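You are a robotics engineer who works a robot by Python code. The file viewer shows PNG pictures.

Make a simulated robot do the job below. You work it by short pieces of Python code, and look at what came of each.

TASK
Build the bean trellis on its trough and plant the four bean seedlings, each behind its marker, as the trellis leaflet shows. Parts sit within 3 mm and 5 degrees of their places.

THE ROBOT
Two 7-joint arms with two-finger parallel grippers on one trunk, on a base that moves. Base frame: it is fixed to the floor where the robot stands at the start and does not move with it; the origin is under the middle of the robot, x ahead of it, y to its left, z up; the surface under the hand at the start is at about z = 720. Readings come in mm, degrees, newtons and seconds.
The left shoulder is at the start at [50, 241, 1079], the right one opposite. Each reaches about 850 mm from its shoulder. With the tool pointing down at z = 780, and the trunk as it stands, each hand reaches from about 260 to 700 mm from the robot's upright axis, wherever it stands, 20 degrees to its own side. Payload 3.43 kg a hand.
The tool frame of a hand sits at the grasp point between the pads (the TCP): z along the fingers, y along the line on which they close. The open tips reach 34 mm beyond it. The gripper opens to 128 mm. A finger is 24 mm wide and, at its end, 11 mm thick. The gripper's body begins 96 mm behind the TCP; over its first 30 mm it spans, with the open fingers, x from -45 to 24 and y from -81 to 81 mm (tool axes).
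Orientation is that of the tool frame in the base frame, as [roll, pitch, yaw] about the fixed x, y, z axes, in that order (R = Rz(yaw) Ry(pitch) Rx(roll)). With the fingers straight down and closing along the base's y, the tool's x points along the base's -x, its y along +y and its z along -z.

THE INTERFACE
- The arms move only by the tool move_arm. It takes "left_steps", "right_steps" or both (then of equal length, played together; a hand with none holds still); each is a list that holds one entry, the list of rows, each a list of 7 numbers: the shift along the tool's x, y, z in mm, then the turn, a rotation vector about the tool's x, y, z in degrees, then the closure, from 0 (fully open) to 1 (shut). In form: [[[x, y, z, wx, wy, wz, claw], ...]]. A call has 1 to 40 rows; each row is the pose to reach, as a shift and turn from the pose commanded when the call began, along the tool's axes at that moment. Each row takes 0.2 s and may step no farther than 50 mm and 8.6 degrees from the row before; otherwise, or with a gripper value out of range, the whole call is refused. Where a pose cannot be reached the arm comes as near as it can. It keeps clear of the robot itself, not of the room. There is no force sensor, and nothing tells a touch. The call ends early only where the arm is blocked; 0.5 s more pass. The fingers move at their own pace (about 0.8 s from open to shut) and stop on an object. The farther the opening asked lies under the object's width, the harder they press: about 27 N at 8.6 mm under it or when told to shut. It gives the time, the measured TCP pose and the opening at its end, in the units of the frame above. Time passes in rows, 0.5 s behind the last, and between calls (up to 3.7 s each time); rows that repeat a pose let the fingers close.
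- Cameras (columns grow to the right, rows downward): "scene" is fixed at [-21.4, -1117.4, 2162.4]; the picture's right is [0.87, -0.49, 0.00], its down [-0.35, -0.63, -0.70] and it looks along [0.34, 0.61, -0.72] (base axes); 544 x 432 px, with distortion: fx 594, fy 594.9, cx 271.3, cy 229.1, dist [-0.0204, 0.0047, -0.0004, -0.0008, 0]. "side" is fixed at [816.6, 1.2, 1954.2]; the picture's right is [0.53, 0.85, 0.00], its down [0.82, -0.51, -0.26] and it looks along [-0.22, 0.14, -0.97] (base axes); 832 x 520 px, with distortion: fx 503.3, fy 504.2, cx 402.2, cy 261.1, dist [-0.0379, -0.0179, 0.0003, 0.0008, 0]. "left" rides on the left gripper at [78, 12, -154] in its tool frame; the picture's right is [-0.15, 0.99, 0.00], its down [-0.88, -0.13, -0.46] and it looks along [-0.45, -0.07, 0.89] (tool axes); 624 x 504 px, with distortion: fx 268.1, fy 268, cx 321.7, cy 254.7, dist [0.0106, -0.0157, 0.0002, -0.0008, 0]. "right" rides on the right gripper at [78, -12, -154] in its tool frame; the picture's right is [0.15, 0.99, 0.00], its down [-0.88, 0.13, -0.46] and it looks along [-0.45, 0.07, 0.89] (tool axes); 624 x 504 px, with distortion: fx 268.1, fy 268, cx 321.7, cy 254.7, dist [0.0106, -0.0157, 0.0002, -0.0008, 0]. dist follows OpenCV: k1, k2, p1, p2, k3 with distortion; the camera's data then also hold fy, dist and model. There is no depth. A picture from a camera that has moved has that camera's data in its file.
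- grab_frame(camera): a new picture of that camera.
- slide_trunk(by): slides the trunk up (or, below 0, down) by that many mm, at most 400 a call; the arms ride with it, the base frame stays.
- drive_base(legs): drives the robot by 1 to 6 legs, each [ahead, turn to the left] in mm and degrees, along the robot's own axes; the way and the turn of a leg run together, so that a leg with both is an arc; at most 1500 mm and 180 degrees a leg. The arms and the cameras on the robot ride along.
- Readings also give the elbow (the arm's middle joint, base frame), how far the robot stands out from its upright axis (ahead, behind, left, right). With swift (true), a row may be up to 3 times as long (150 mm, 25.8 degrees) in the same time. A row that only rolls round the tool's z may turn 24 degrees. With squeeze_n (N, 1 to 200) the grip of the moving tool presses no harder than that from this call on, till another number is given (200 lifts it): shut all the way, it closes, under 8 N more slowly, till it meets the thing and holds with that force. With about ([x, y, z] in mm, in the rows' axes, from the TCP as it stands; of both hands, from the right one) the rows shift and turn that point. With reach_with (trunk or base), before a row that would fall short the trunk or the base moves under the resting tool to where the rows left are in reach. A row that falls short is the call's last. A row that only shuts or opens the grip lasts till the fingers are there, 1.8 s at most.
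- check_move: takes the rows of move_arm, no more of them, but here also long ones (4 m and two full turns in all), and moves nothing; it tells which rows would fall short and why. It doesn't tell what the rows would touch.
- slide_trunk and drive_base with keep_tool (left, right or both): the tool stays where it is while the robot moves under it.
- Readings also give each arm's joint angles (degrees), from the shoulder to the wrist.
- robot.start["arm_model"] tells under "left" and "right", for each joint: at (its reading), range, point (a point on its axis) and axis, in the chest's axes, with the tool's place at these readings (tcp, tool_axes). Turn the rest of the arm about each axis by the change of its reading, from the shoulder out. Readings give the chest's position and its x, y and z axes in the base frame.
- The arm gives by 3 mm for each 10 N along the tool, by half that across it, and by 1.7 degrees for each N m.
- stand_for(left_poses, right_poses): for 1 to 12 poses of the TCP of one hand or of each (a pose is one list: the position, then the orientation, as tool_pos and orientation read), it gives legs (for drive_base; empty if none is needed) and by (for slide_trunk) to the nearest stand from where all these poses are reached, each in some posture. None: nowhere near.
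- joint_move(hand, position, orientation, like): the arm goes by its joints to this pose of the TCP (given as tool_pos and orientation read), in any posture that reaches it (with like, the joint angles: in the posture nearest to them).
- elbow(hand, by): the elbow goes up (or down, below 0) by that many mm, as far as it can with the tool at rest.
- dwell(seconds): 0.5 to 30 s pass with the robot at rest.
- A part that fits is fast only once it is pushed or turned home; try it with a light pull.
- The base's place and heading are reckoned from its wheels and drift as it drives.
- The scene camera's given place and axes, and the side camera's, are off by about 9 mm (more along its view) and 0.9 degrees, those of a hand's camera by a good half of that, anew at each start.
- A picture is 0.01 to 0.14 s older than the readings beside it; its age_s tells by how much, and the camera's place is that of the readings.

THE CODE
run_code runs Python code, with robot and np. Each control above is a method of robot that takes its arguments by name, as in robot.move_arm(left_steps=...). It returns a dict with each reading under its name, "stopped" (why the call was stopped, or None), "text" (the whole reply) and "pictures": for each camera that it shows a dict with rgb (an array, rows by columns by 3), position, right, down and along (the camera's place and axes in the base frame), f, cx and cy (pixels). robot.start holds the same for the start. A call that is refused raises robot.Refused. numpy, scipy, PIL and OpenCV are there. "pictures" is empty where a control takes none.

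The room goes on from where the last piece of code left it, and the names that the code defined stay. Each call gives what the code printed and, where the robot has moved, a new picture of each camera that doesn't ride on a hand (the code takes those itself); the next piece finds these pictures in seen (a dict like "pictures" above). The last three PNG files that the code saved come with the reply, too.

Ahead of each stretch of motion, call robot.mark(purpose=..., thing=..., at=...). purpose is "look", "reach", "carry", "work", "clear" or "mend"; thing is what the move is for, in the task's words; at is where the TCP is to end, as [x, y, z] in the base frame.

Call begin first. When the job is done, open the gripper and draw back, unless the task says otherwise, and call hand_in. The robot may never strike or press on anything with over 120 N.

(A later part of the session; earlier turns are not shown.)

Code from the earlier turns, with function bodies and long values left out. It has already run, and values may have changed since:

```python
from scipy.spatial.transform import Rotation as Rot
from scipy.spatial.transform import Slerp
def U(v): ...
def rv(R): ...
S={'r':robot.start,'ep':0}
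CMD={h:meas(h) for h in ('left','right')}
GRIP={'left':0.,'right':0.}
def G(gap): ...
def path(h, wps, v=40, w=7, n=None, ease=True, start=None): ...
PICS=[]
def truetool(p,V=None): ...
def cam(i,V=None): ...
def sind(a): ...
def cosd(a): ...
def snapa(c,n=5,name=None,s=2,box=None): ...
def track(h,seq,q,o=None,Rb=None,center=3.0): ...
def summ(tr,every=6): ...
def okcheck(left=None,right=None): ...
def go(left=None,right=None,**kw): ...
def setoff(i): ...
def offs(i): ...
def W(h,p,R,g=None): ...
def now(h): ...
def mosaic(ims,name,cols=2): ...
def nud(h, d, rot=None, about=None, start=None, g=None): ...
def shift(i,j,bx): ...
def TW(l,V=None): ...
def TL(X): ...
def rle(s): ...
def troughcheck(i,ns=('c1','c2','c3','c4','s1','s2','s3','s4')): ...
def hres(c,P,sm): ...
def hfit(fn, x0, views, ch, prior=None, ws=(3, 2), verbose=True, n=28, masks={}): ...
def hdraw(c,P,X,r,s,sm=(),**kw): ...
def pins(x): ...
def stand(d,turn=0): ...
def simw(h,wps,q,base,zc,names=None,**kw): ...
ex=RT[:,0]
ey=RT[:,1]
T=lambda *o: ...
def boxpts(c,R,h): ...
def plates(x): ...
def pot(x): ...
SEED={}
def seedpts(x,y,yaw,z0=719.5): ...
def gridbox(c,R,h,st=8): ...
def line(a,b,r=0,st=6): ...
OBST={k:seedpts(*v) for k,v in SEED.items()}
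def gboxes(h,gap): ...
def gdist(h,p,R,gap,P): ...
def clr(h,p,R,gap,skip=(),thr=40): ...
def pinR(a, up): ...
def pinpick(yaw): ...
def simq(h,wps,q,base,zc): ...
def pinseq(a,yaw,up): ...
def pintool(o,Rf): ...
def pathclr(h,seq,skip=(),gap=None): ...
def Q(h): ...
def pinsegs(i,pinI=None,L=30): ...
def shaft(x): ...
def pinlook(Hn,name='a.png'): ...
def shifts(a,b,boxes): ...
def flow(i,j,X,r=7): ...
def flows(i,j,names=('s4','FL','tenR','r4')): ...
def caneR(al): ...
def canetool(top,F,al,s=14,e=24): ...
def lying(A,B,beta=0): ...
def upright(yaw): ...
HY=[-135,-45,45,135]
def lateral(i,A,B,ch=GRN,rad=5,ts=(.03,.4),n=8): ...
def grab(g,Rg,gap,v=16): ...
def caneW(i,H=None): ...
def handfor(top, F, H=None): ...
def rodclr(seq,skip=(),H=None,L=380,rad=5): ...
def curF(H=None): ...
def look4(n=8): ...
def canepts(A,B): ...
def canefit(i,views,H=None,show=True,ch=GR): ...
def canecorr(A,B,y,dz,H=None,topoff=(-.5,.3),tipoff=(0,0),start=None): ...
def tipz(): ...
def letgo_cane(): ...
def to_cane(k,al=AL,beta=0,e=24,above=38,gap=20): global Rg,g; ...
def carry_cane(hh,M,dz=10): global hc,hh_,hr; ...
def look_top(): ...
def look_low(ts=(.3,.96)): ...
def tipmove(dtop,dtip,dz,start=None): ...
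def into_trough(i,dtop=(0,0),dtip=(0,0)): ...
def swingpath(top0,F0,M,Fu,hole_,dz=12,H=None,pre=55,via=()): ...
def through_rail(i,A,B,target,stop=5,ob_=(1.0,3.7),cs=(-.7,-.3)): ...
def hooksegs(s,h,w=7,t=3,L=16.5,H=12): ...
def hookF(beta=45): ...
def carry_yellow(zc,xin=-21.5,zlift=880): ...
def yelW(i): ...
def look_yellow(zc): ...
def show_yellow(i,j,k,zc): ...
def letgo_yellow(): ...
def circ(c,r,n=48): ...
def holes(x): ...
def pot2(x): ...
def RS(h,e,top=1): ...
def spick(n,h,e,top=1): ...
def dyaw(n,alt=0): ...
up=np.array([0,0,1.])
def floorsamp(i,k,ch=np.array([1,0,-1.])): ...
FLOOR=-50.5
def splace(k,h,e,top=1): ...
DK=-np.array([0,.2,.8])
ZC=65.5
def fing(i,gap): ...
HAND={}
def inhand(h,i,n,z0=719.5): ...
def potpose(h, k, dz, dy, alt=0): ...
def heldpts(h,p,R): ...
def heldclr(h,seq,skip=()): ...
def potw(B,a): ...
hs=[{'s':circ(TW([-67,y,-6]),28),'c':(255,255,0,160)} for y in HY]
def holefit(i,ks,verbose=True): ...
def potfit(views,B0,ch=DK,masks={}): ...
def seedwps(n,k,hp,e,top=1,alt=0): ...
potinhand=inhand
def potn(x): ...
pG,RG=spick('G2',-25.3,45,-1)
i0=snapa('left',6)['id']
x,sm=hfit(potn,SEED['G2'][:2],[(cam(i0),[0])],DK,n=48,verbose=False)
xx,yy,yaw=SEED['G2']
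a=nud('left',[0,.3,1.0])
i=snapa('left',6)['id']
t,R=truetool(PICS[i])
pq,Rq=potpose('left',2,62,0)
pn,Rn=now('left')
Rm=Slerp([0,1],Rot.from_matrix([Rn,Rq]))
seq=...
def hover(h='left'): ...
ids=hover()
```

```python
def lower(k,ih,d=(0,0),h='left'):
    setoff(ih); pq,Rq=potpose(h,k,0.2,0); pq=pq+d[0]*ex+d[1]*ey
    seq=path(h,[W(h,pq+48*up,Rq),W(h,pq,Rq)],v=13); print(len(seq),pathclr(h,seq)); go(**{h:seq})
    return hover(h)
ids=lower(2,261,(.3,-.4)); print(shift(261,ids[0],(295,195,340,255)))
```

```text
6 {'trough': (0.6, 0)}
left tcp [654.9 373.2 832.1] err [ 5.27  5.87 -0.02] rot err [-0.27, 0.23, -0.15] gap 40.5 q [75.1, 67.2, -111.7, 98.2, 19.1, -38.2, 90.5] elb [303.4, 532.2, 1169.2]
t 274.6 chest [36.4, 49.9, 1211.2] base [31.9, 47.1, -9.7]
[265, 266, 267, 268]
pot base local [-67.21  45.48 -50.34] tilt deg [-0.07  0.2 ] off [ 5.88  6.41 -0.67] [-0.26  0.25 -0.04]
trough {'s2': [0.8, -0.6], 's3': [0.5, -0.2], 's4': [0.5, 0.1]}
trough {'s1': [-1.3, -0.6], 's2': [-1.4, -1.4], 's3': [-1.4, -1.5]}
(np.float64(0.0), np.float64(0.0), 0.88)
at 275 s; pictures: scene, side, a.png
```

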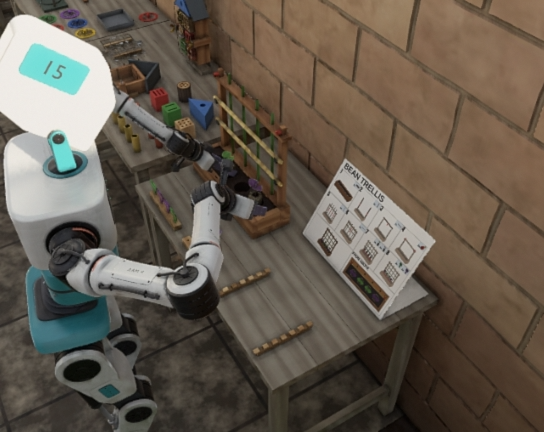

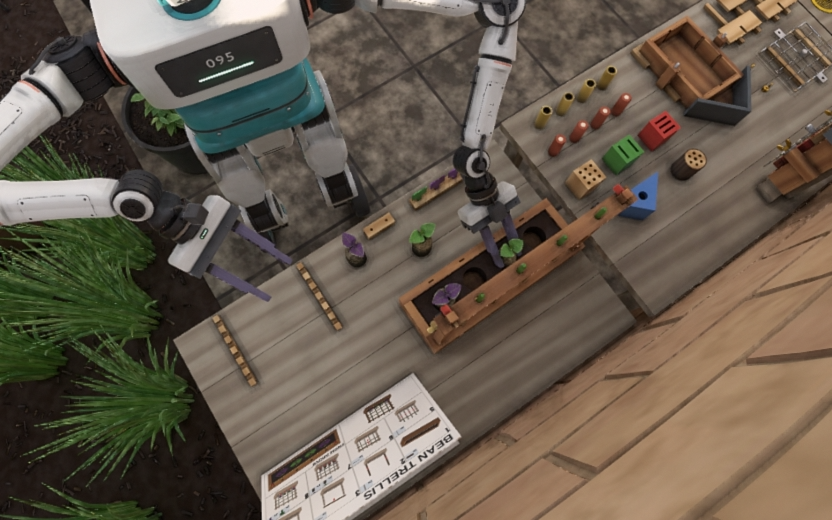

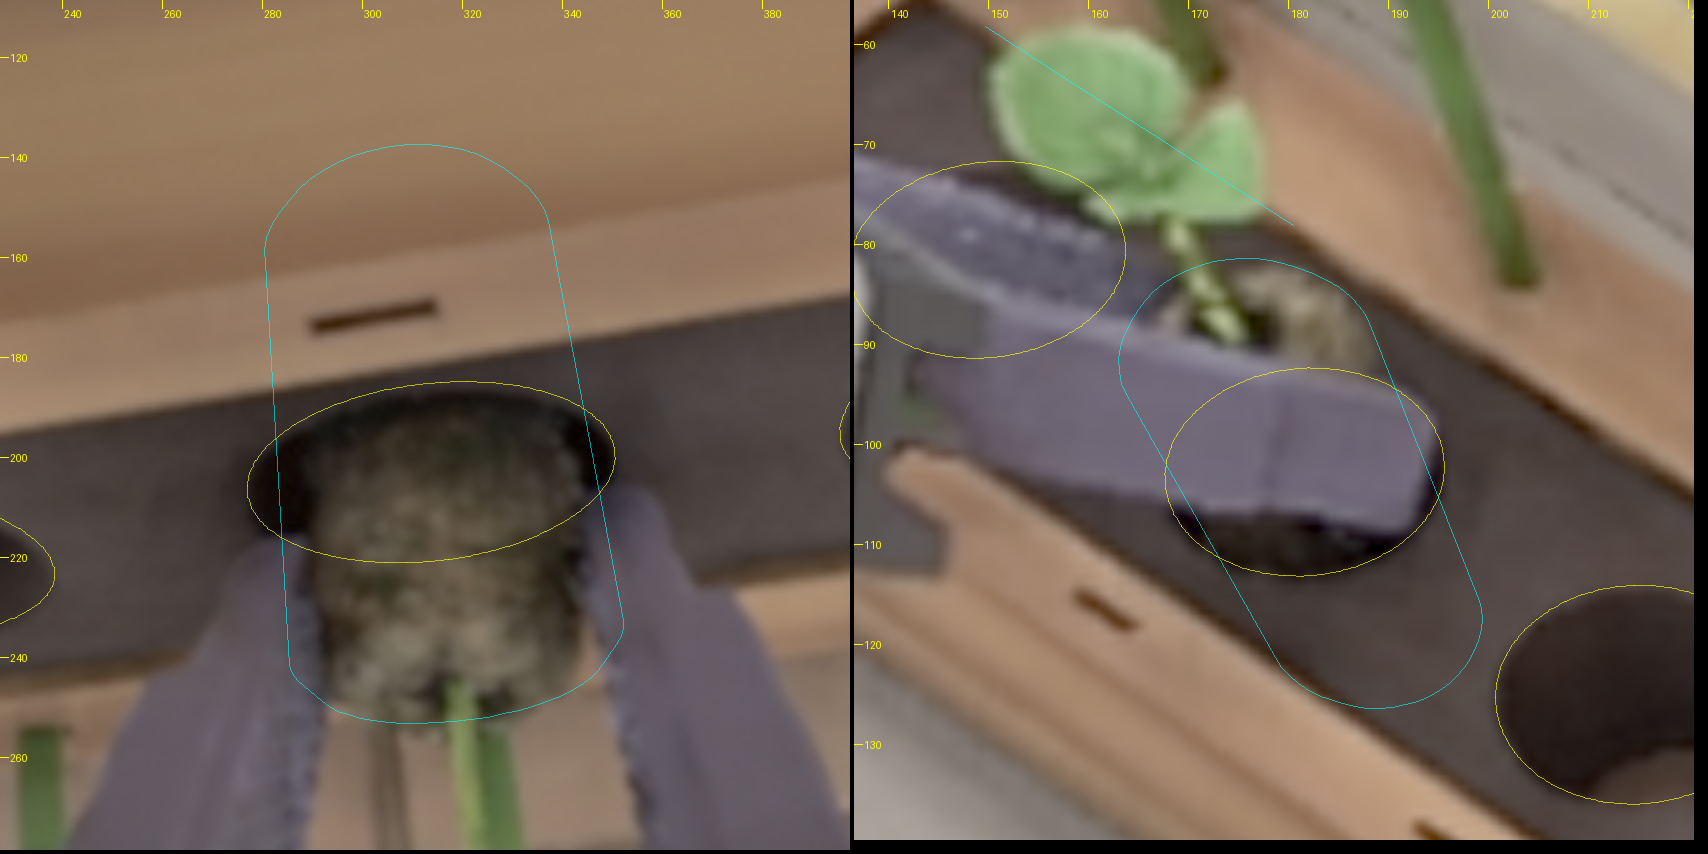

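```python
pG,RG=spick('G1',-12,45,-1)
robot.mark(purpose='clear',thing='green bean seedling',at=(now('left')[0]-70*now('left')[1][:,2]).tolist())
go(left=[(CMD['left'][0],CMD['left'][1],G(64))])
def placed(k,h='left'):
    ids=look4(6); print(ids); il,isd,isc,ir=ids; B=TW([-67,HY[k],FLOOR]); lv=[[B+121*up-38*ey,B+121*up+38*ey]]
    troughcheck(il,('s1','s2','s3','s4')); troughcheck(ir,('s1','s2','s3','s4'))
    def pv(i,rr): 
        c=cam(i); X=B+70*up; r=rr*c['f']/((X-c['position'])@c['along']); return hdraw(c,potw(B,up),X,r,300/r,segs=hs+lv,gamma=.6,ticks=10)
    mosaic([pv(il,70),pv(ir,70),pv(isd,70)],'a.png',3); return ids
ids=placed(2)
OBST['S3']=seedpts(*TW([-67,HY[2],0])[:2],92.4,799.9+FLOOR)
setoff(ids[0]); pn,Rn=now('left'); Rm=Slerp([0,1],Rot.from_matrix([Rn,RG]))
seq=path('left',[W('left',pn-65*Rn[:,2],Rn),W('left',[545,335,900],Rm(.3).as_matrix()),W('left',pG-95*RG[:,2]+[0,22,12],Rm(.9).as_matrix(),G(70)),W('left',pG-62*RG[:,2],RG,G(70))],v=30)
print(len(seq),pathclr('left',seq)); summ(track('left',seq,Q('left')),2); print(okcheck(left=seq))
```

```text
left tcp [654.7 372.9 832.1] err [ 5.07  5.57 -0.02] rot err [0.09, 0.15, 0.01] gap 64.2 q [74.9, 67.1, -111.6, 98.4, 18.5, -38.5, 90.7] elb [300.2, 528.1, 1170.1]
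t 275.3 chest [36.4, 49.9, 1211.2] base [31.9, 47.1, -9.7]
[269, 270, 271, 272]
trough {'s2': [0.7, -0.9], 's3': [0.5, -0.4], 's4': [0.7, 0.3]}
trough {'s1': [-1.0, -0.2], 's2': [-1.1, -0.8], 's3': [-1.1, -0.7]}
12 {'trough': (14.5, 0), 'S3': (7.2, 2), 'G1': (10.1, 2)}
  max err 15.4 min margin 2 min elbow z 1170
      [  75.   70. -109.  105.   19.  -42.   89.] [ 290.  540. 1172.] 0.2
      [  73.   79. -105.  117.   20.  -48.   86.] [ 253.  562. 1183.] 0.1
      [  69.   83. -101.  129.   17.  -54.   86.] [ 232.  570. 1186.] 0.1
      [  61.   84. -100.  140.    7.  -59.   90.] [ 221.  574. 1183.] 0.0
      [  80.   78. -130.  142.   -6.  -61.  101.] [ 251.  563. 1185.] 15.4
      [  82.   66. -135.  139.   -7.  -67.  108.] [ 306.  531. 1178.] 0.0
      [  79.   64. -132.  136.   -6.  -66.  108.] [ 313.  524. 1170.] 0.0
True
at 275 s; pictures: scene, side, a.png
```

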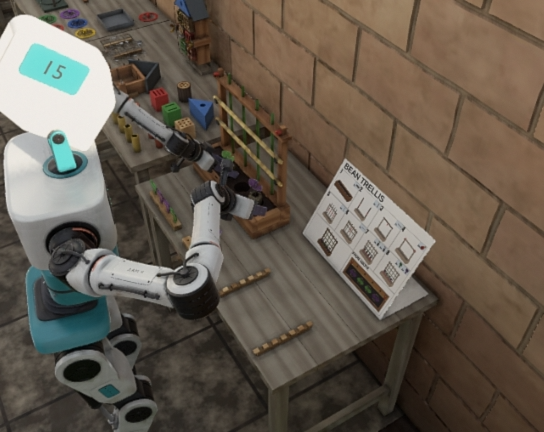

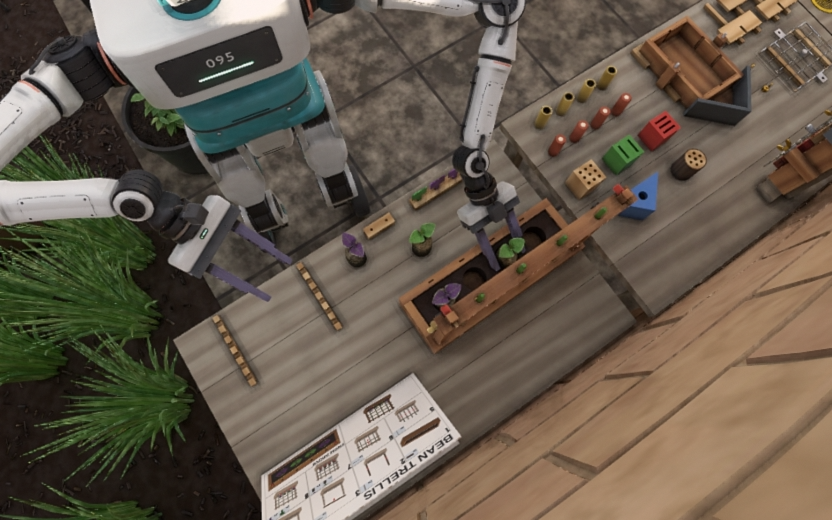

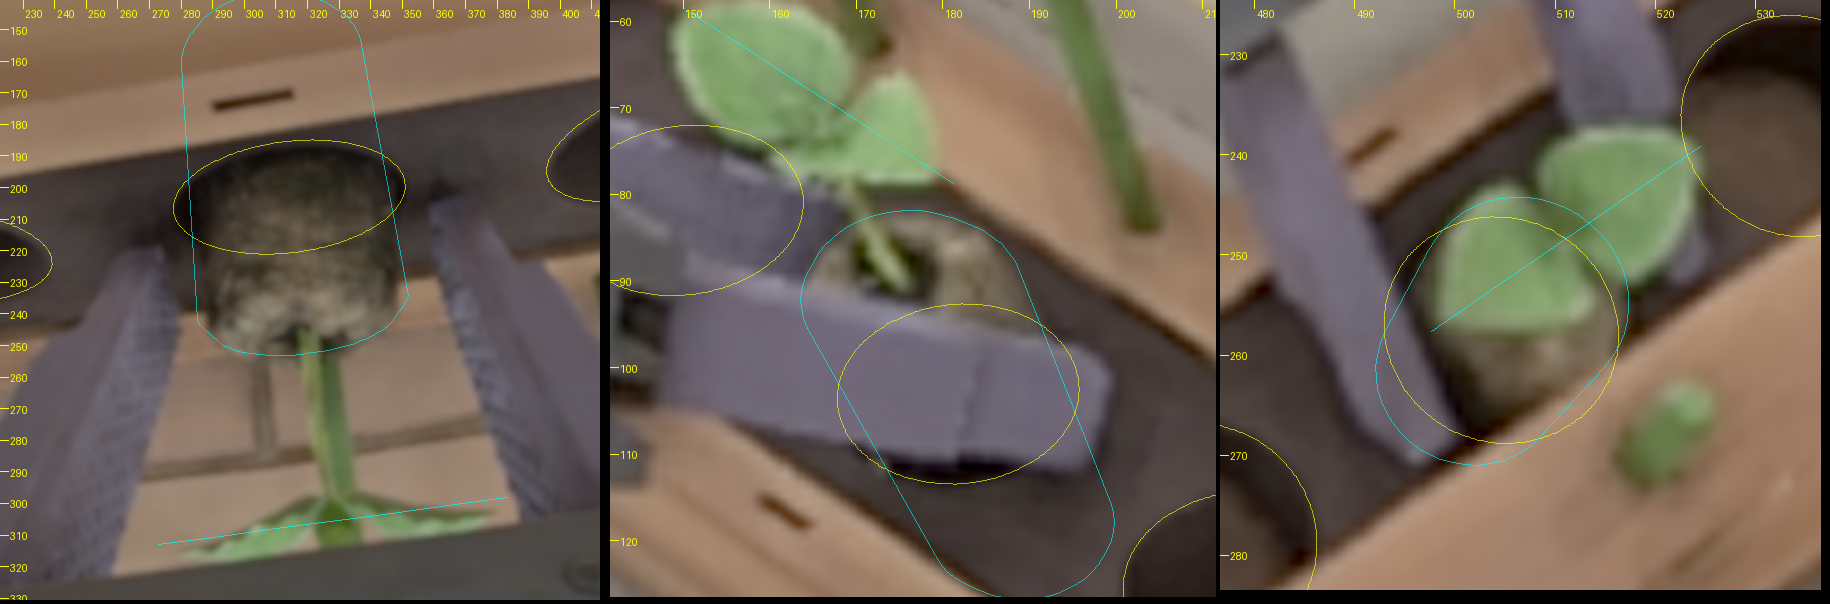

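```python
def fine(h,seq,k=4):
    out=[]; pr=(CMD[h][0],CMD[h][1],GRIP[h])
    for s in seq:
        sl_=Slerp([0,1],Rot.from_matrix([pr[1],s[1]]))
        out+=[(pr[0]+(s[0]-pr[0])*a,sl_(a).as_matrix(),pr[2]+(s[2]-pr[2])*a) for a in np.linspace(0,1,k+1)[1:]]; pr=s
    return out
pG,RG=spick('G1',-18,45,-1); Rm=Slerp([0,1],Rot.from_matrix([Rn,RG]))
seq=path('left',[W('left',pn-65*Rn[:,2],Rn),W('left',[530,355,872],Rm(.5).as_matrix()),W('left',[464,300,850],RG,G(70)),W('left',pG-66*RG[:,2],RG,G(70))],v=30)
print(len(seq),pathclr('left',fine('left',seq)[3:])); summ(track('left',seq,Q('left')),2); print(okcheck(left=seq))
```

```text
11 {'trough': (17.5, 0), 'S3': (3.5, 2), 'G1': (12.0, 2)}
  max err 0.2 min margin 8 min elbow z 1143
      [  75.   70. -109.  105.   19.  -43.   89.] [ 290.  541. 1173.] 0.2
      [  73.   79. -105.  117.   19.  -47.   86.] [ 251.  562. 1183.] 0.1
      [  66.   87. -104.  127.   10.  -43.   86.] [ 212.  577. 1191.] 0.0
      [  57.   89. -103.  133.   -3.  -42.   90.] [ 197.  581. 1194.] 0.0
      [  50.   83. -101.  136.   -8.  -48.   91.] [ 219.  573. 1172.] 0.0
      [ 47.  75. -96. 136.  -5. -55.  89.] [ 245.  558. 1143.] 0.1
      [ 47.  75. -96. 136.  -5. -55.  89.] [ 245.  558. 1143.] 0.1
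True
at 275 s; pictures: scene, side
```

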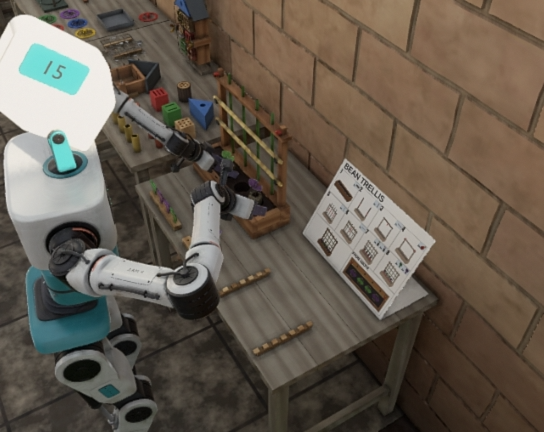

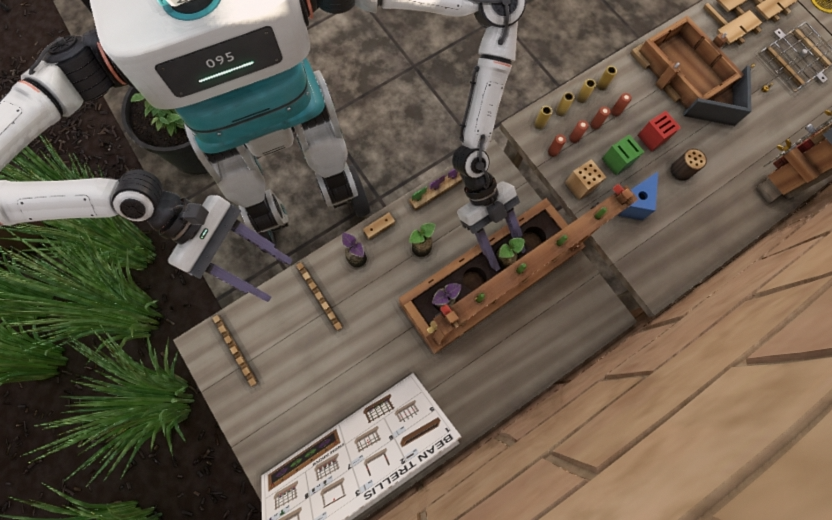

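```python
def back(R,d=62,u=32): 
    f=U([R[0,2],R[1,2],0]); return -d*f+u*up
seq=path('left',[W('left',pn+back(Rn,30,14),Rn),W('left',pn+back(Rn),Rn),W('left',[530,355,868],Rm(.5).as_matrix()),W('left',[464,300,850],RG,G(70)),W('left',pG-66*RG[:,2],RG,G(70))],v=30)
print(len(seq),pathclr('left',fine('left',seq)[3:]))
robot.mark(purpose='reach',thing='green bean seedling',at=pG.tolist())
go(left=seq)
def prelook(n):
    i=snapa('left',6)['id']; print(i,offs(i)[0],rv(offs(i)[1]))
    x,sm=hfit(potn,SEED[n][:2],[(cam(i),[0])],DK,n=48,verbose=False); print('fit',x,'model',SEED[n])
    xx,yy,yaw=SEED[n]
    hdraw(cam(i),potn(SEED[n]),[xx,yy,785],110,4.5,ticks=20,sm=sm[0][2],gamma=.7,segs=fing(i,S['r']['left_finger_gap'])+[np.array([[xx+38*s*cosd(yaw),yy+38*s*sind(yaw),839] for s in(-1,1)])]).save('b.png')
    return i
i=prelook('G1'); ir=snapa('right',6)['id']; isd=snapa('side',6)['id']; troughcheck(ir,('s1','s2','s3','s4'))
def pv(i,k,rr=70): 
    B=TW([-67,HY[k],FLOOR]); lv=[[B+121*up-38*ey,B+121*up+38*ey]]
    c=cam(i); X=B+70*up; r=rr*c['f']/((X-c['position'])@c['along']); return hdraw(c,potw(B,up),X,r,300/r,segs=hs+lv,gamma=.6,ticks=10)
mosaic([pv(ir,2),pv(isd,2)],'a.png',2)
```

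```text
11 {'trough': (6.8, 2), 'S3': (8.7, 0), 'G1': (12.0, 2)}
left tcp [467.  249.3 846.2] err [ 4.84  7.38 -1.85] rot err [0.08, -0.02, 0.22] gap 70.4 q [69.8, 75.0, -120.2, 135.5, -6.1, -54.1, 95.2] elb [263.2, 554.9, 1166.2]
t 278.2 chest [35.6, 49.1, 1209.2] base [31.9, 47.1, -9.7]
273 [ 5.3   6.85 -1.27] [0.14 0.01 0.17]
fit [526.23 229.93] model [526.3  229.    94.17]
trough {'s1': [-0.8, -0.6], 's2': [-1.1, -1.0], 's3': [-1.0, -1.5], 's4': [-1.2, -1.7]}
at 278 s; pictures: scene, side, b.png, a.png
```

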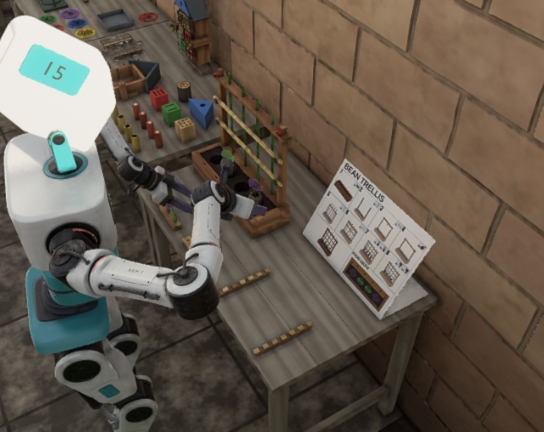

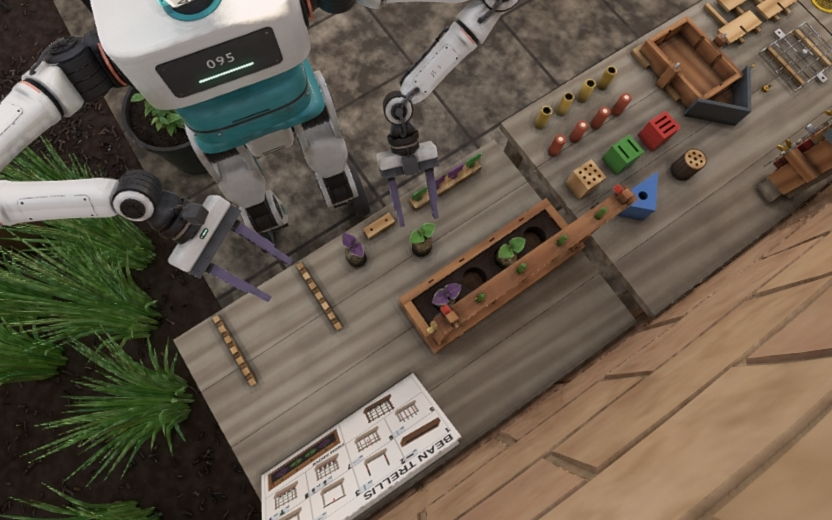

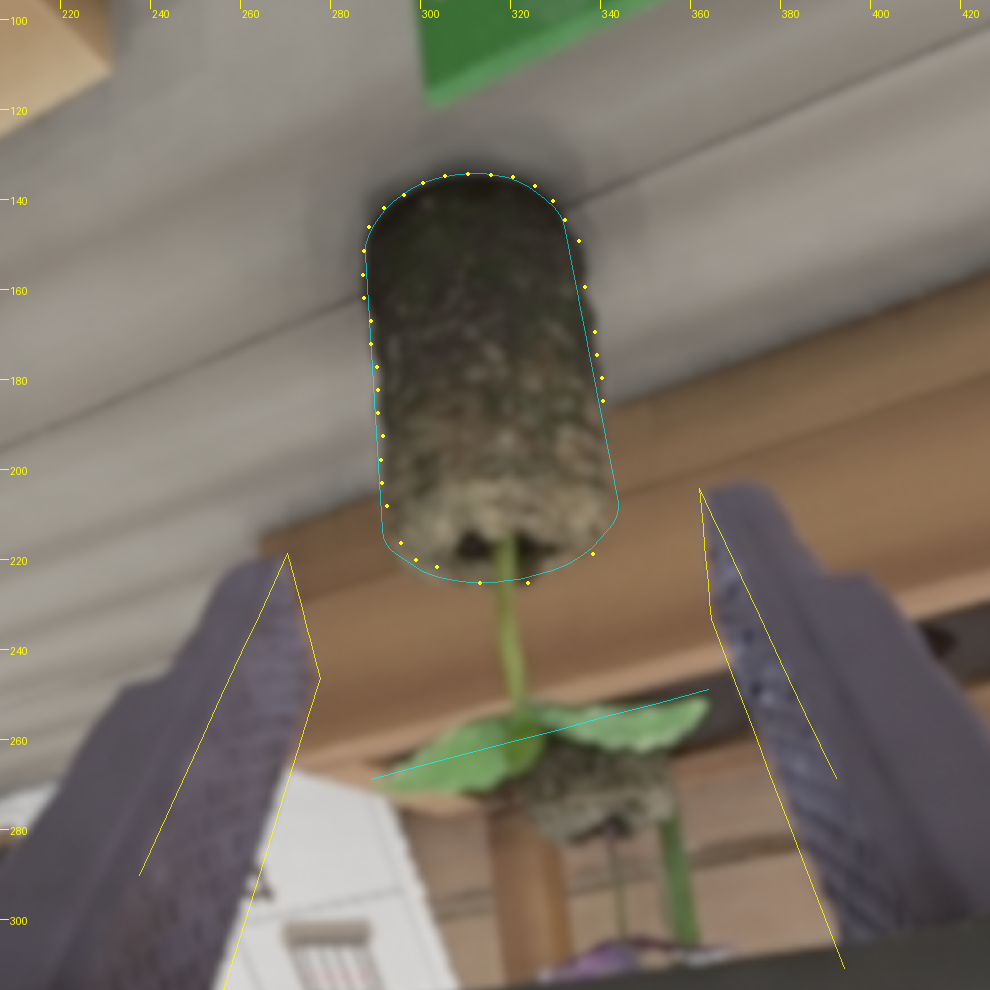

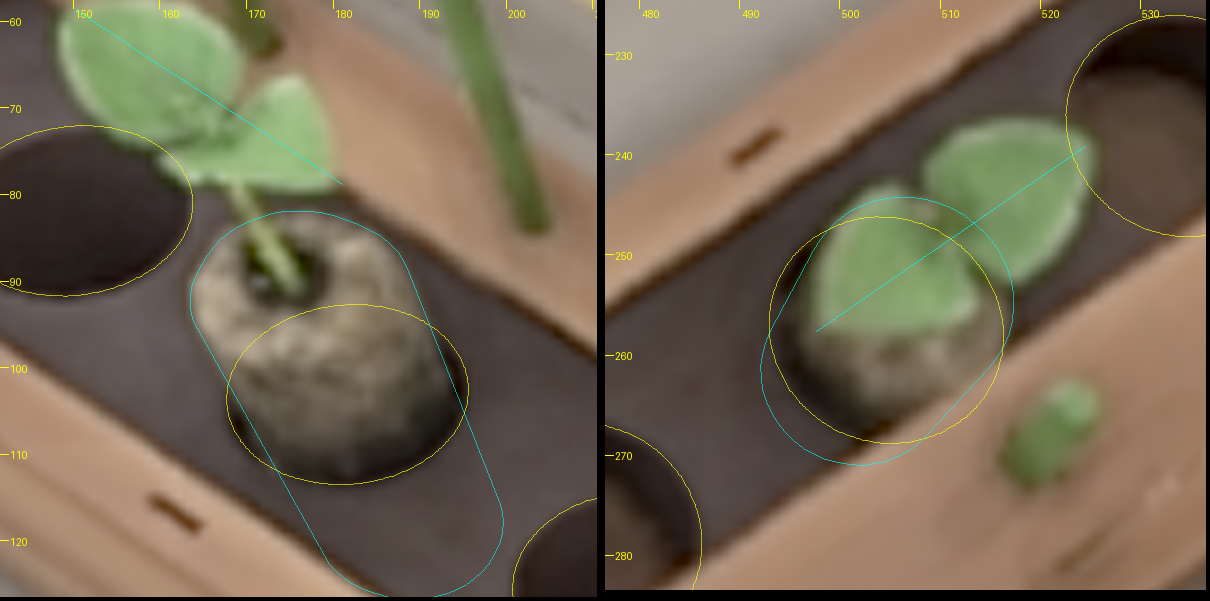

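```python
def takeseed(n,hp,i):
    setoff(i); pG,RG=spick(n,hp,45,-1)
    seq=path('left',[W('left',pG+.5*up,RG,G(66))],v=17); print(pathclr('left',seq))
    go(left=seq,quiet=True)
    i0=snapa('left',6)['id']; t,R=truetool(PICS[i0]); print(i0,'tool err',t-pG,rv(R@RG.T))
    x,sm=hfit(potn,SEED[n][:2],[(cam(i0),[0])],DK,n=48,verbose=False); print('fit',x); b=R.T@(np.array([*x,719.5+ZC])-t); print('axis point in tool',b)
    xx,yy,yaw=SEED[n]; a=hdraw(cam(i0),potn(SEED[n]),[xx,yy,780],110,4,ticks=20,sm=sm[0][2],gamma=.7,segs=fing(i0,67))
    if abs(b[1])>2 or abs(t[2]-pG[2])>1.8: a.save('b.png'); print('NOT CLOSED'); return i0,None
    go(left=[(CMD['left'][0],CMD['left'][1],1.0)],squeeze_n=8)
    i=snapa('left',6)['id']; t,R=truetool(PICS[i]); print(i,t-pG,rv(R@RG.T),shift(i0,i,(295,195,340,255)))
    mosaic([a,hdraw(cam(i),potn(SEED[n]),[xx,yy,780],110,4,ticks=20,gamma=.7,segs=fing(i,S['r']['left_finger_gap']+1.3))],'b.png',2)
    return i0,i
SEED['G1'][:2]=[526.3,229.6]
i0,i=takeseed('G1',-18,273)
```

```text
{'G1': (7.3, 3)}
276 tool err [ 0.48 -0.18  0.44] [ 0.02 -0.11 -0.04]
fit [526.86 230.06]
axis point in tool [ 0.44  0.63 22.73]
left tcp [512.4 235.2 802.2] err [ 5.78  7.74 -0.48] rot err [-0.19, 0.12, 0.07] gap 48.2 q [66.2, 65.1, -117.3, 121.8, -6.1, -49.3, 99.4] elb [299.2, 526.7, 1144.1]
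t 282.8 chest [35.5, 49.1, 1209.2] base [31.9, 47.1, -9.7]
277 [ 0.17 -0.9   0.85] [-0.31  0.12 -0.11] (np.float64(0.0), np.float64(0.25), 0.93)
at 283 s; pictures: scene, side, b.png
```

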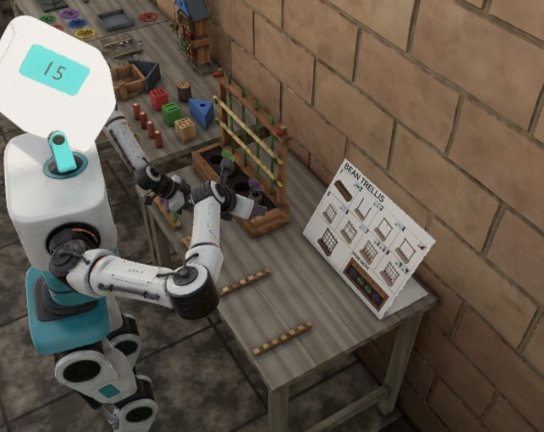

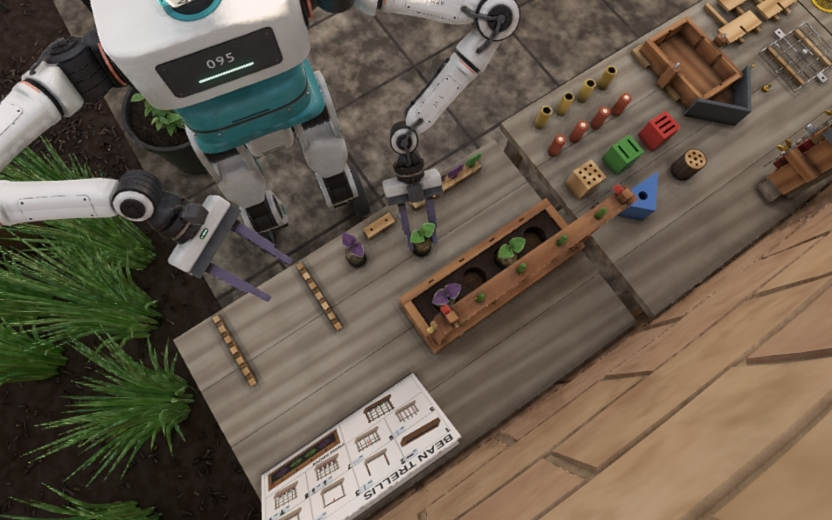

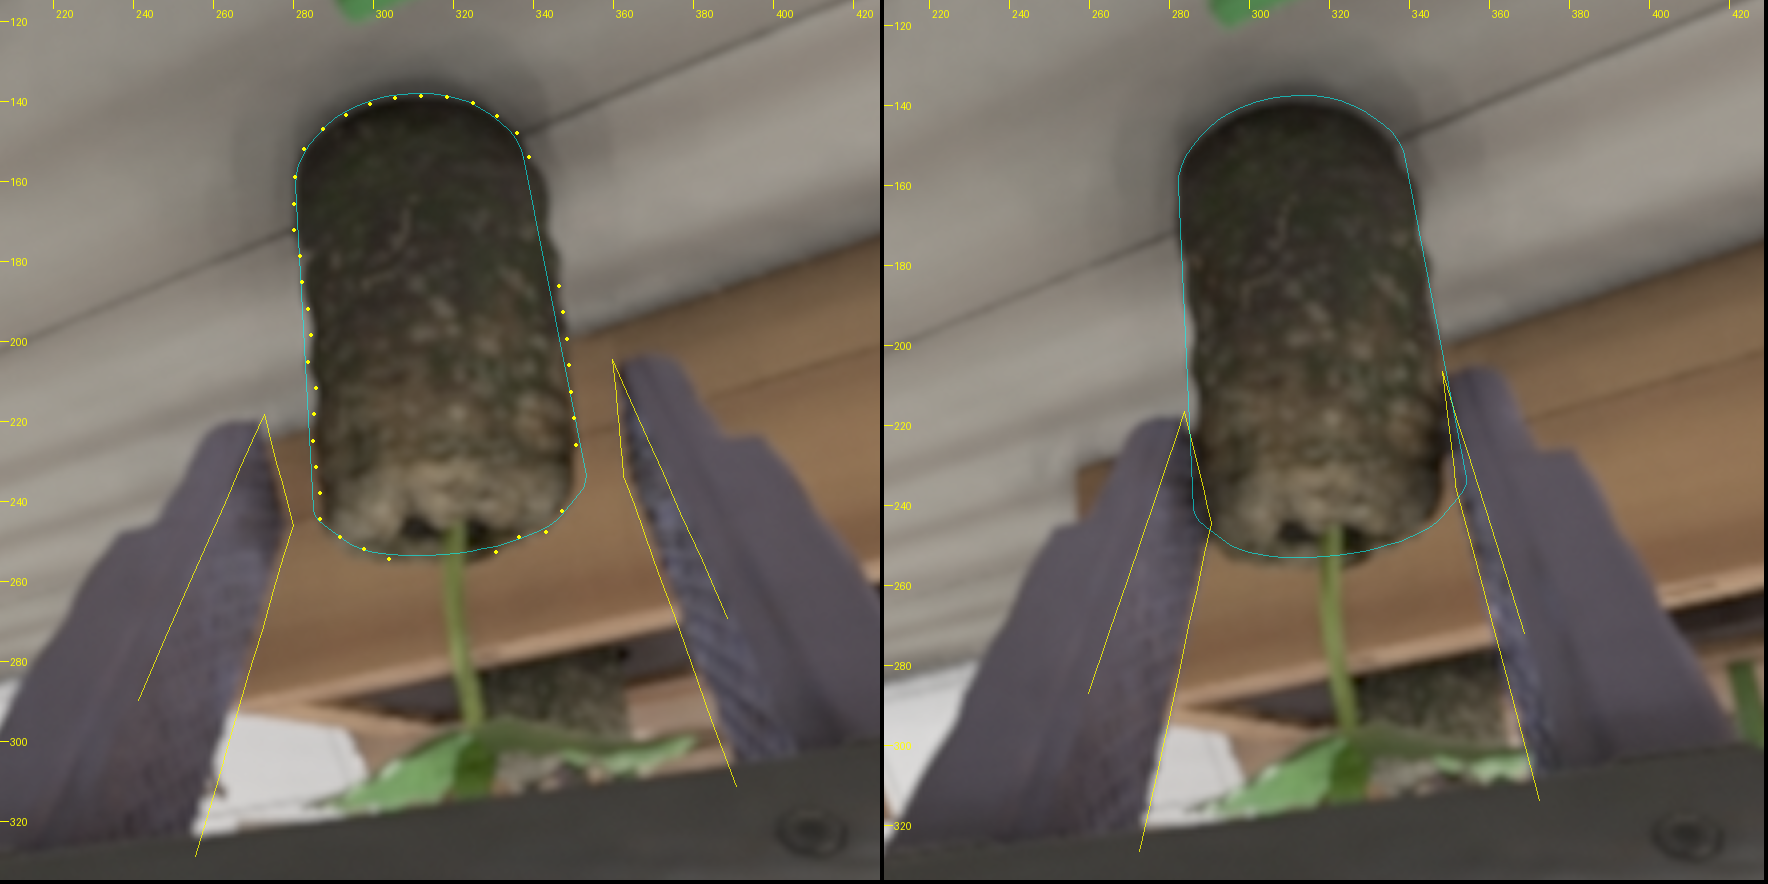

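```python
SEED['G1'][:2]=[526.6,229.9]; potinhand('left',276,'G1'); OBST.pop('G1'); setoff(277)
pq,Rq=potpose('left',1,62,0); print(pq,Rq[:,2])
pn,Rn=now('left'); Rm=Slerp([0,1],Rot.from_matrix([Rn,Rq]))
seq=path('left',[W('left',pn+[2,1,40],Rn),W('left',pn+[35,14,98],Rm(.3).as_matrix()),W('left',pq+[-45,-10,14],Rm(.8).as_matrix()),W('left',pq,Rq)],v=27,w=6)
print(len(seq),pathclr('left',fine('left',seq)),heldclr('left',fine('left',seq))); summ(track('left',seq,Q('left')),3)
dn=path('left',[W('left',pq-62*up,Rq)],v=13,start=seq[-1]); print(pathclr('left',dn,gap=42),heldclr('left',dn),pathclr('left',dn[-1:],gap=64))
robot.mark(purpose='carry',thing='green bean seedling',at=(pq-62*up).tolist())
go(left=[(CMD['left'][0],CMD['left'][1],1.0)]*3+seq)
ids=hover(); print(shift(277,ids[0],(295,160,340,255)))
```

```text
base in tool [46.97  0.34 68.83] axis [-0.71  0.   -0.71]
[659.91 288.23 893.1 ] [ 0.67 -0.24 -0.71]
10 {'S1': (34.5, 0), 'S3': (34.1, 3), 'yl': (37.6, 2)} {'trough': np.float64(21.7), 'S1': np.float64(28.6), 'S3': np.float64(28.9), 'yl': np.float64(26.1), 'c2': np.float64(38.9)}
  max err 0.2 min margin 13 min elbow z 1145
      [  66.   66. -115.  125.   -3.  -52.   96.] [ 297.  529. 1145.] 0.2
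      [  74.   74. -106.  131.   16.  -50.   79.] [ 272.  550. 1175.] 0.1
      [ 74.  74. -99. 118.  32. -41.  63.] [ 273.  550. 1178.] 0.1
      [ 70.  69. -94. 105.  40. -35.  52.] [ 295.  535. 1164.] 0.1
      [ 70.  69. -94. 105.  40. -35.  52.] [ 295.  535. 1164.] 0.1
{'yl': (36.8, 2), 'S1': (16.4, 0), 'S3': (8.6, 3), 'trough': (0.1, 0)} {'trough': np.float64(2.6), 'c2': np.float64(38.9), 'yl': np.float64(22.9), 'S1': np.float64(13.9), 'S3': np.float64(14.1)} {'trough': (0.3, 2), 'S1': (20.9, 0), 'S3': (-0.3, 3)}
left tcp [661.6 289.9 893.1] err [ 6.74  6.91 -0.92] rot err [0.03, -0.16, 0.15] gap 41.6 q [90.7, 66.6, -118.9, 103.3, 37.7, -28.8, 62.6] elb [307.2, 527.9, 1199.0]
t 285.9 chest [36.8, 49.0, 1208.9] base [31.9, 47.1, -9.7]
[278, 279, 280, 281]
pot base local [-65.66 -44.52  11.67] tilt deg [-0.25 -0.29] off [ 6.42  6.07 -0.8 ] [ 0.12 -0.13  0.11]
trough {'s1': [0.7, -0.8], 's2': [0.5, -0.1]}
trough {'s1': [-0.6, -0.4], 's2': [-0.8, -0.4], 's3': [-1.2, -0.5]}
(np.float64(0.0), np.float64(0.0), 0.88)
at 286 s; pictures: scene, side, a.png
```

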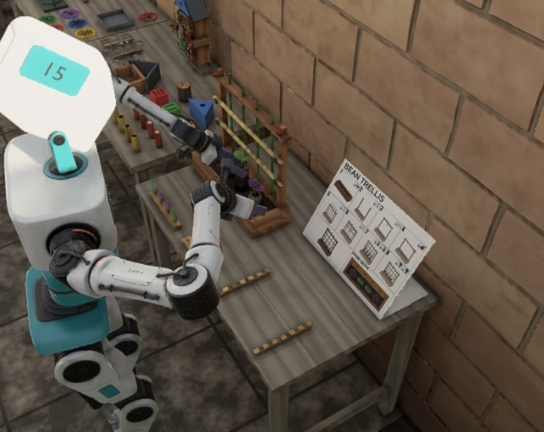

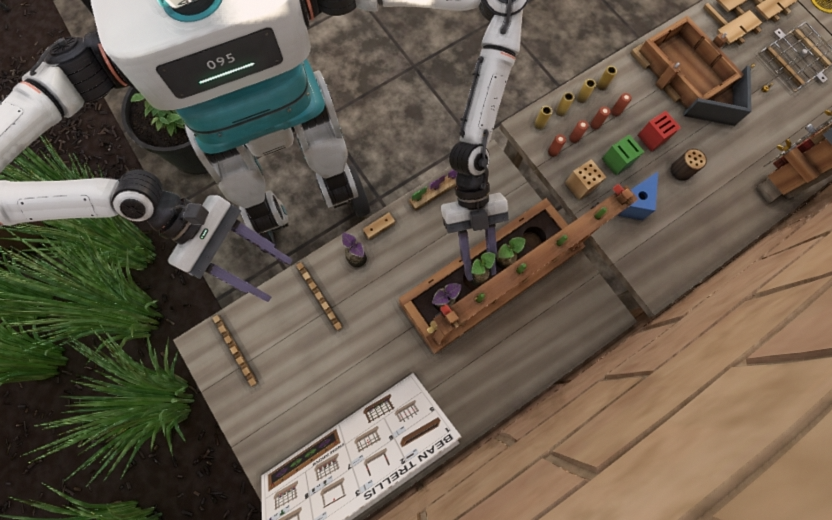

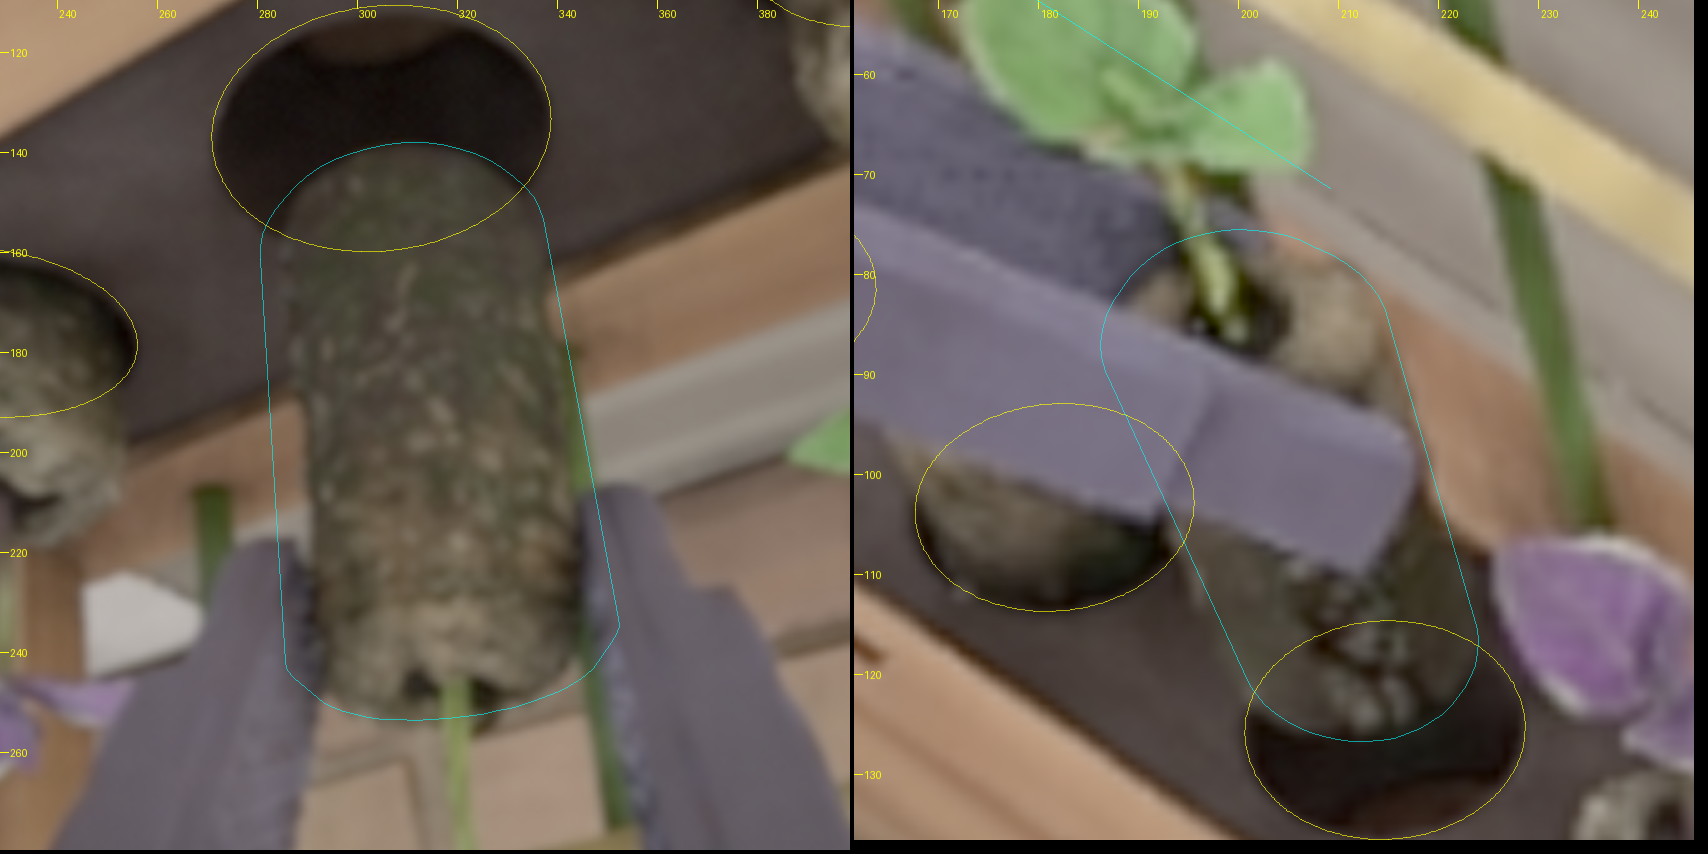

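```python
ids=lower(1,278,(.3,-.2)); print(shift(278,ids[0],(295,160,340,255)))
setoff(ids[0]); pn,Rn=now('left'); OBST['S2']=seedpts(*TW([-67,HY[1],0])[:2],92.4,799.9+FLOOR)
for gap in(56,58,60):
    for u in(10,20,32):
        seq=path('left',[W('left',pn+back(Rn,30,u*.45),Rn),W('left',pn+back(Rn,62,u),Rn)],v=8); print(gap,u,pathclr('left',seq,gap=gap))
```

```text
6 {'S1': (36.1, 0), 'S3': (29.6, 3), 'trough': (-0.2, 0)}
left tcp [659.3 288.5 831.9] err [ 5.09  5.82 -0.19] rot err [-0.18, -0.13, 0.04] gap 41.2 q [77.5, 63.0, -113.4, 96.6, 24.9, -24.5, 72.3] elb [323.0, 516.1, 1167.3]
t 287.3 chest [36.7, 49.0, 1208.9] base [31.9, 47.1, -9.7]
[282, 283, 284, 285]
pot base local [-67.35 -46.02 -49.3 ] tilt deg [-0.02  0.25] off [5.78 5.58 0.18] [-0.13 -0.15  0.08]
trough {'s1': [0.7, -2.1], 's2': [0.6, -1.1], 's3': [0.6, -0.4]}
trough {'s1': [-0.5, -0.0], 's2': [-0.8, -0.9], 's3': [-4.1, -4.0]}
(np.float64(10.0), np.float64(10.0), 0.31)
56 10 {'trough': (1.8, 2), 'S1': (26.3, 0), 'S3': (4.2, 3), 'S2': (4.2, 2)}
56 20 {'trough': (2.9, 2), 'S1': (26.1, 0), 'S3': (4.2, 3), 'S2': (4.2, 2)}
56 32 {'trough': (3.5, 2), 'S1': (26.2, 0), 'S3': (4.2, 3), 'S2': (4.2, 2)}
58 10 {'trough': (1.8, 2), 'S1': (25.4, 0), 'S3': (3.2, 3), 'S2': (5.2, 2)}
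58 20 {'trough': (2.9, 2), 'S1': (25.2, 0), 'S3': (3.2, 3), 'S2': (5.2, 2)}
58 32 {'trough': (3.5, 2), 'S1': (25.4, 0), 'S3': (3.2, 3), 'S2': (5.2, 2)}
60 10 {'trough': (1.8, 2), 'S1': (24.6, 0), 'S3': (2.2, 3), 'S2': (6.2, 2)}
60 20 {'trough': (2.9, 2), 'S1': (24.4, 0), 'S3': (2.2, 3), 'S2': (6.2, 2)}
60 32 {'trough': (3.5, 2), 'S1': (24.6, 0), 'S3': (2.2, 3), 'S2': (6.2, 2)}
at 287 s; pictures: scene, side, a.png
```

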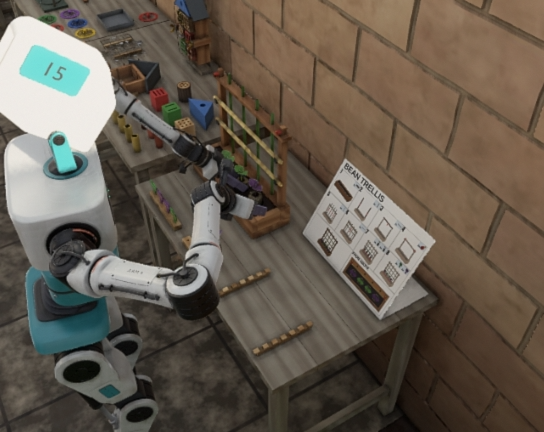

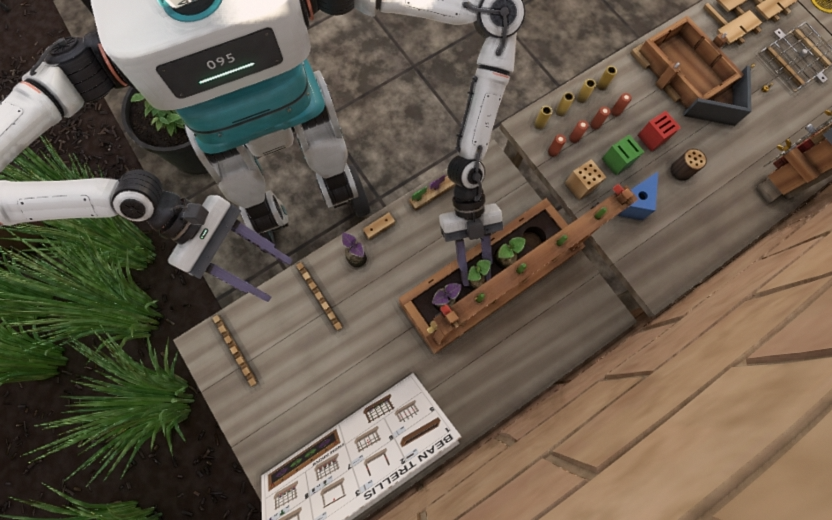

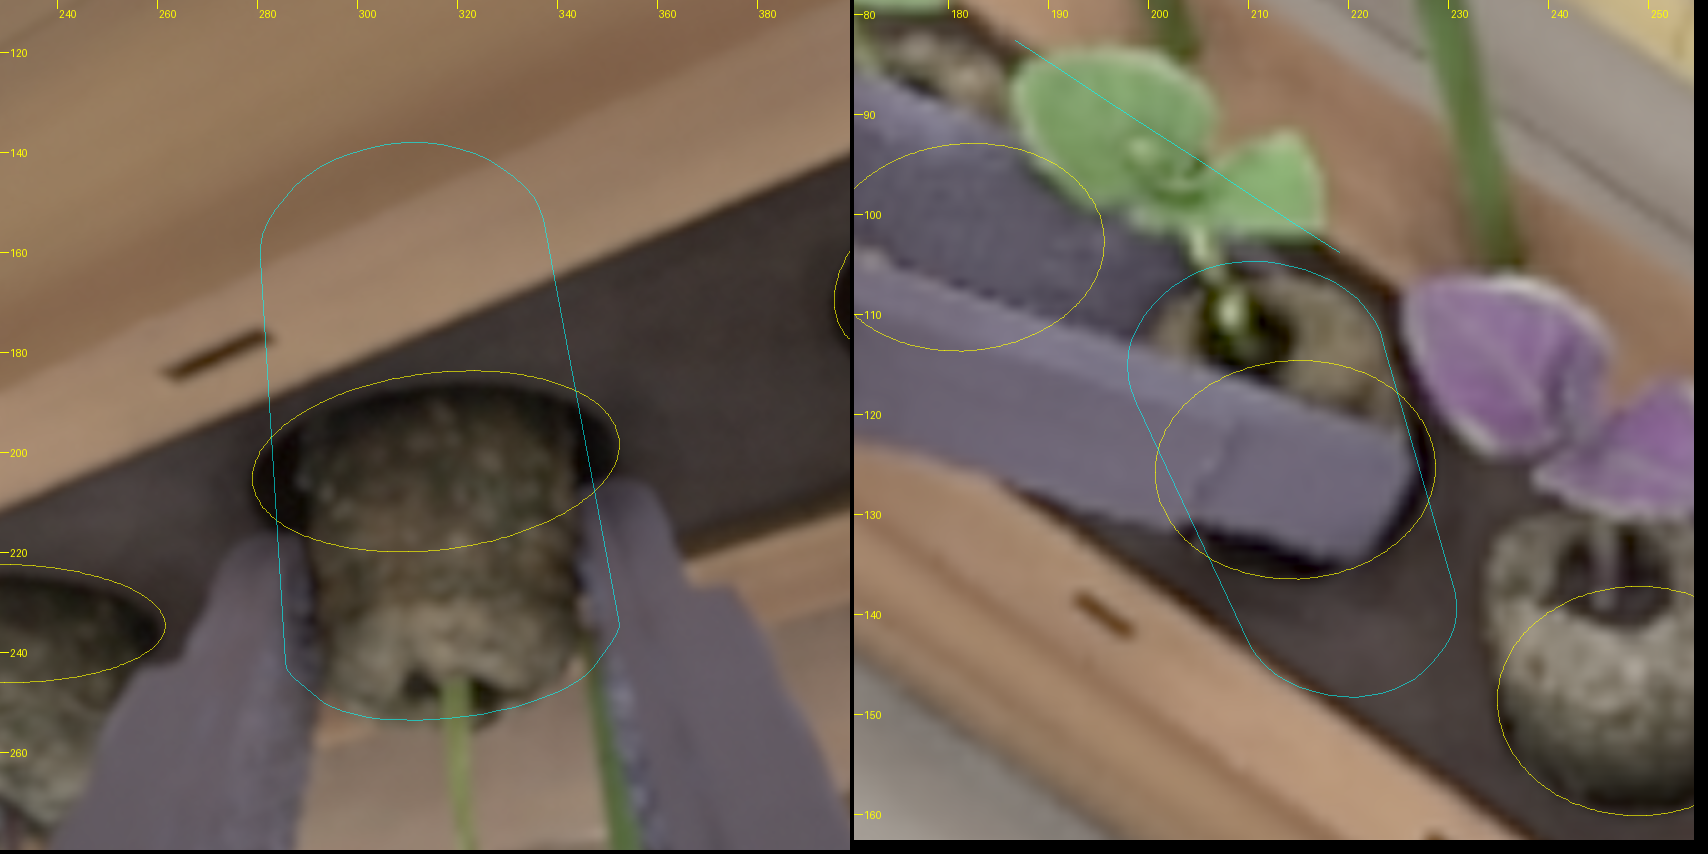

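```python
robot.mark(purpose='clear',thing='green bean seedling',at=(pn+back(Rn)).tolist())
a=nud('left',[.4,0,-.5]); go(left=[a,(a[0],a[1],G(59))])
ids=placed(1); setoff(ids[0]); pn,Rn=now('left')
hP=-76; pG,RG=spick('P1',hP,45,-1); Rm=Slerp([0,1],Rot.from_matrix([Rn,RG]))
seq=path('left',[W('left',pn+back(Rn,30,16),Rn),W('left',pn+back(Rn,62,33),Rn),W('left',[530,255,875],Rm(.45).as_matrix(),G(70)),W('left',pG-95*RG[:,2]+[12,0,0],Rm(.95).as_matrix()),W('left',pG-64*RG[:,2],RG,G(70))],v=30,w=7)
print(len(seq),pathclr('left',fine('left',seq)[3:])); summ(track('left',seq,Q('left')),2); print(okcheck(left=seq))
```

```text
left tcp [659.9 288.7 829.7] err [ 5.29  6.02 -1.89] rot err [-0.15, -0.03, 0.14] gap 59.6 q [77.2, 62.9, -113.3, 96.4, 24.6, -24.5, 72.5] elb [320.4, 516.1, 1166.3]
t 288.3 chest [36.7, 49.0, 1208.9] base [31.9, 47.1, -9.7]
[286, 287, 288, 289]
trough {'s1': [0.8, -1.4], 's2': [0.6, -0.9], 's3': [0.6, -0.4]}
trough {'s1': [-0.8, -0.4], 's2': [-0.9, -1.0]}
13 {'trough': (6.3, 2), 'S1': (30.3, 0), 'S3': (2.8, 3), 'S2': (6.1, 2), 'P1': (12.4, 0)}
  max err 0.2 min margin 20 min elbow z 1153
      [  76.   66. -111.  102.   24.  -27.   72.] [ 308.  527. 1168.] 0.1
      [  74.   77. -108.  114.   24.  -30.   67.] [ 262.  556. 1179.] 0.1
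      [  75.   82. -108.  118.   36.  -22.   46.] [ 238.  567. 1186.] 0.1
      [  76.   82. -110.  121.   53.  -19.   21.] [ 236.  568. 1187.] 0.2
      [  75.   80. -110.  123.   67.  -18.    0.] [ 248.  563. 1183.] 0.1
      [  73.   74. -108.  123.   80.  -21.  -18.] [ 275.  549. 1172.] 0.1
      [  67.   68. -105.  120.   77.  -20.  -18.] [ 293.  535. 1153.] 0.1
      [  67.   68. -105.  120.   77.  -20.  -18.] [ 293.  535. 1153.] 0.1
True
at 288 s; pictures: scene, side, a.png
```

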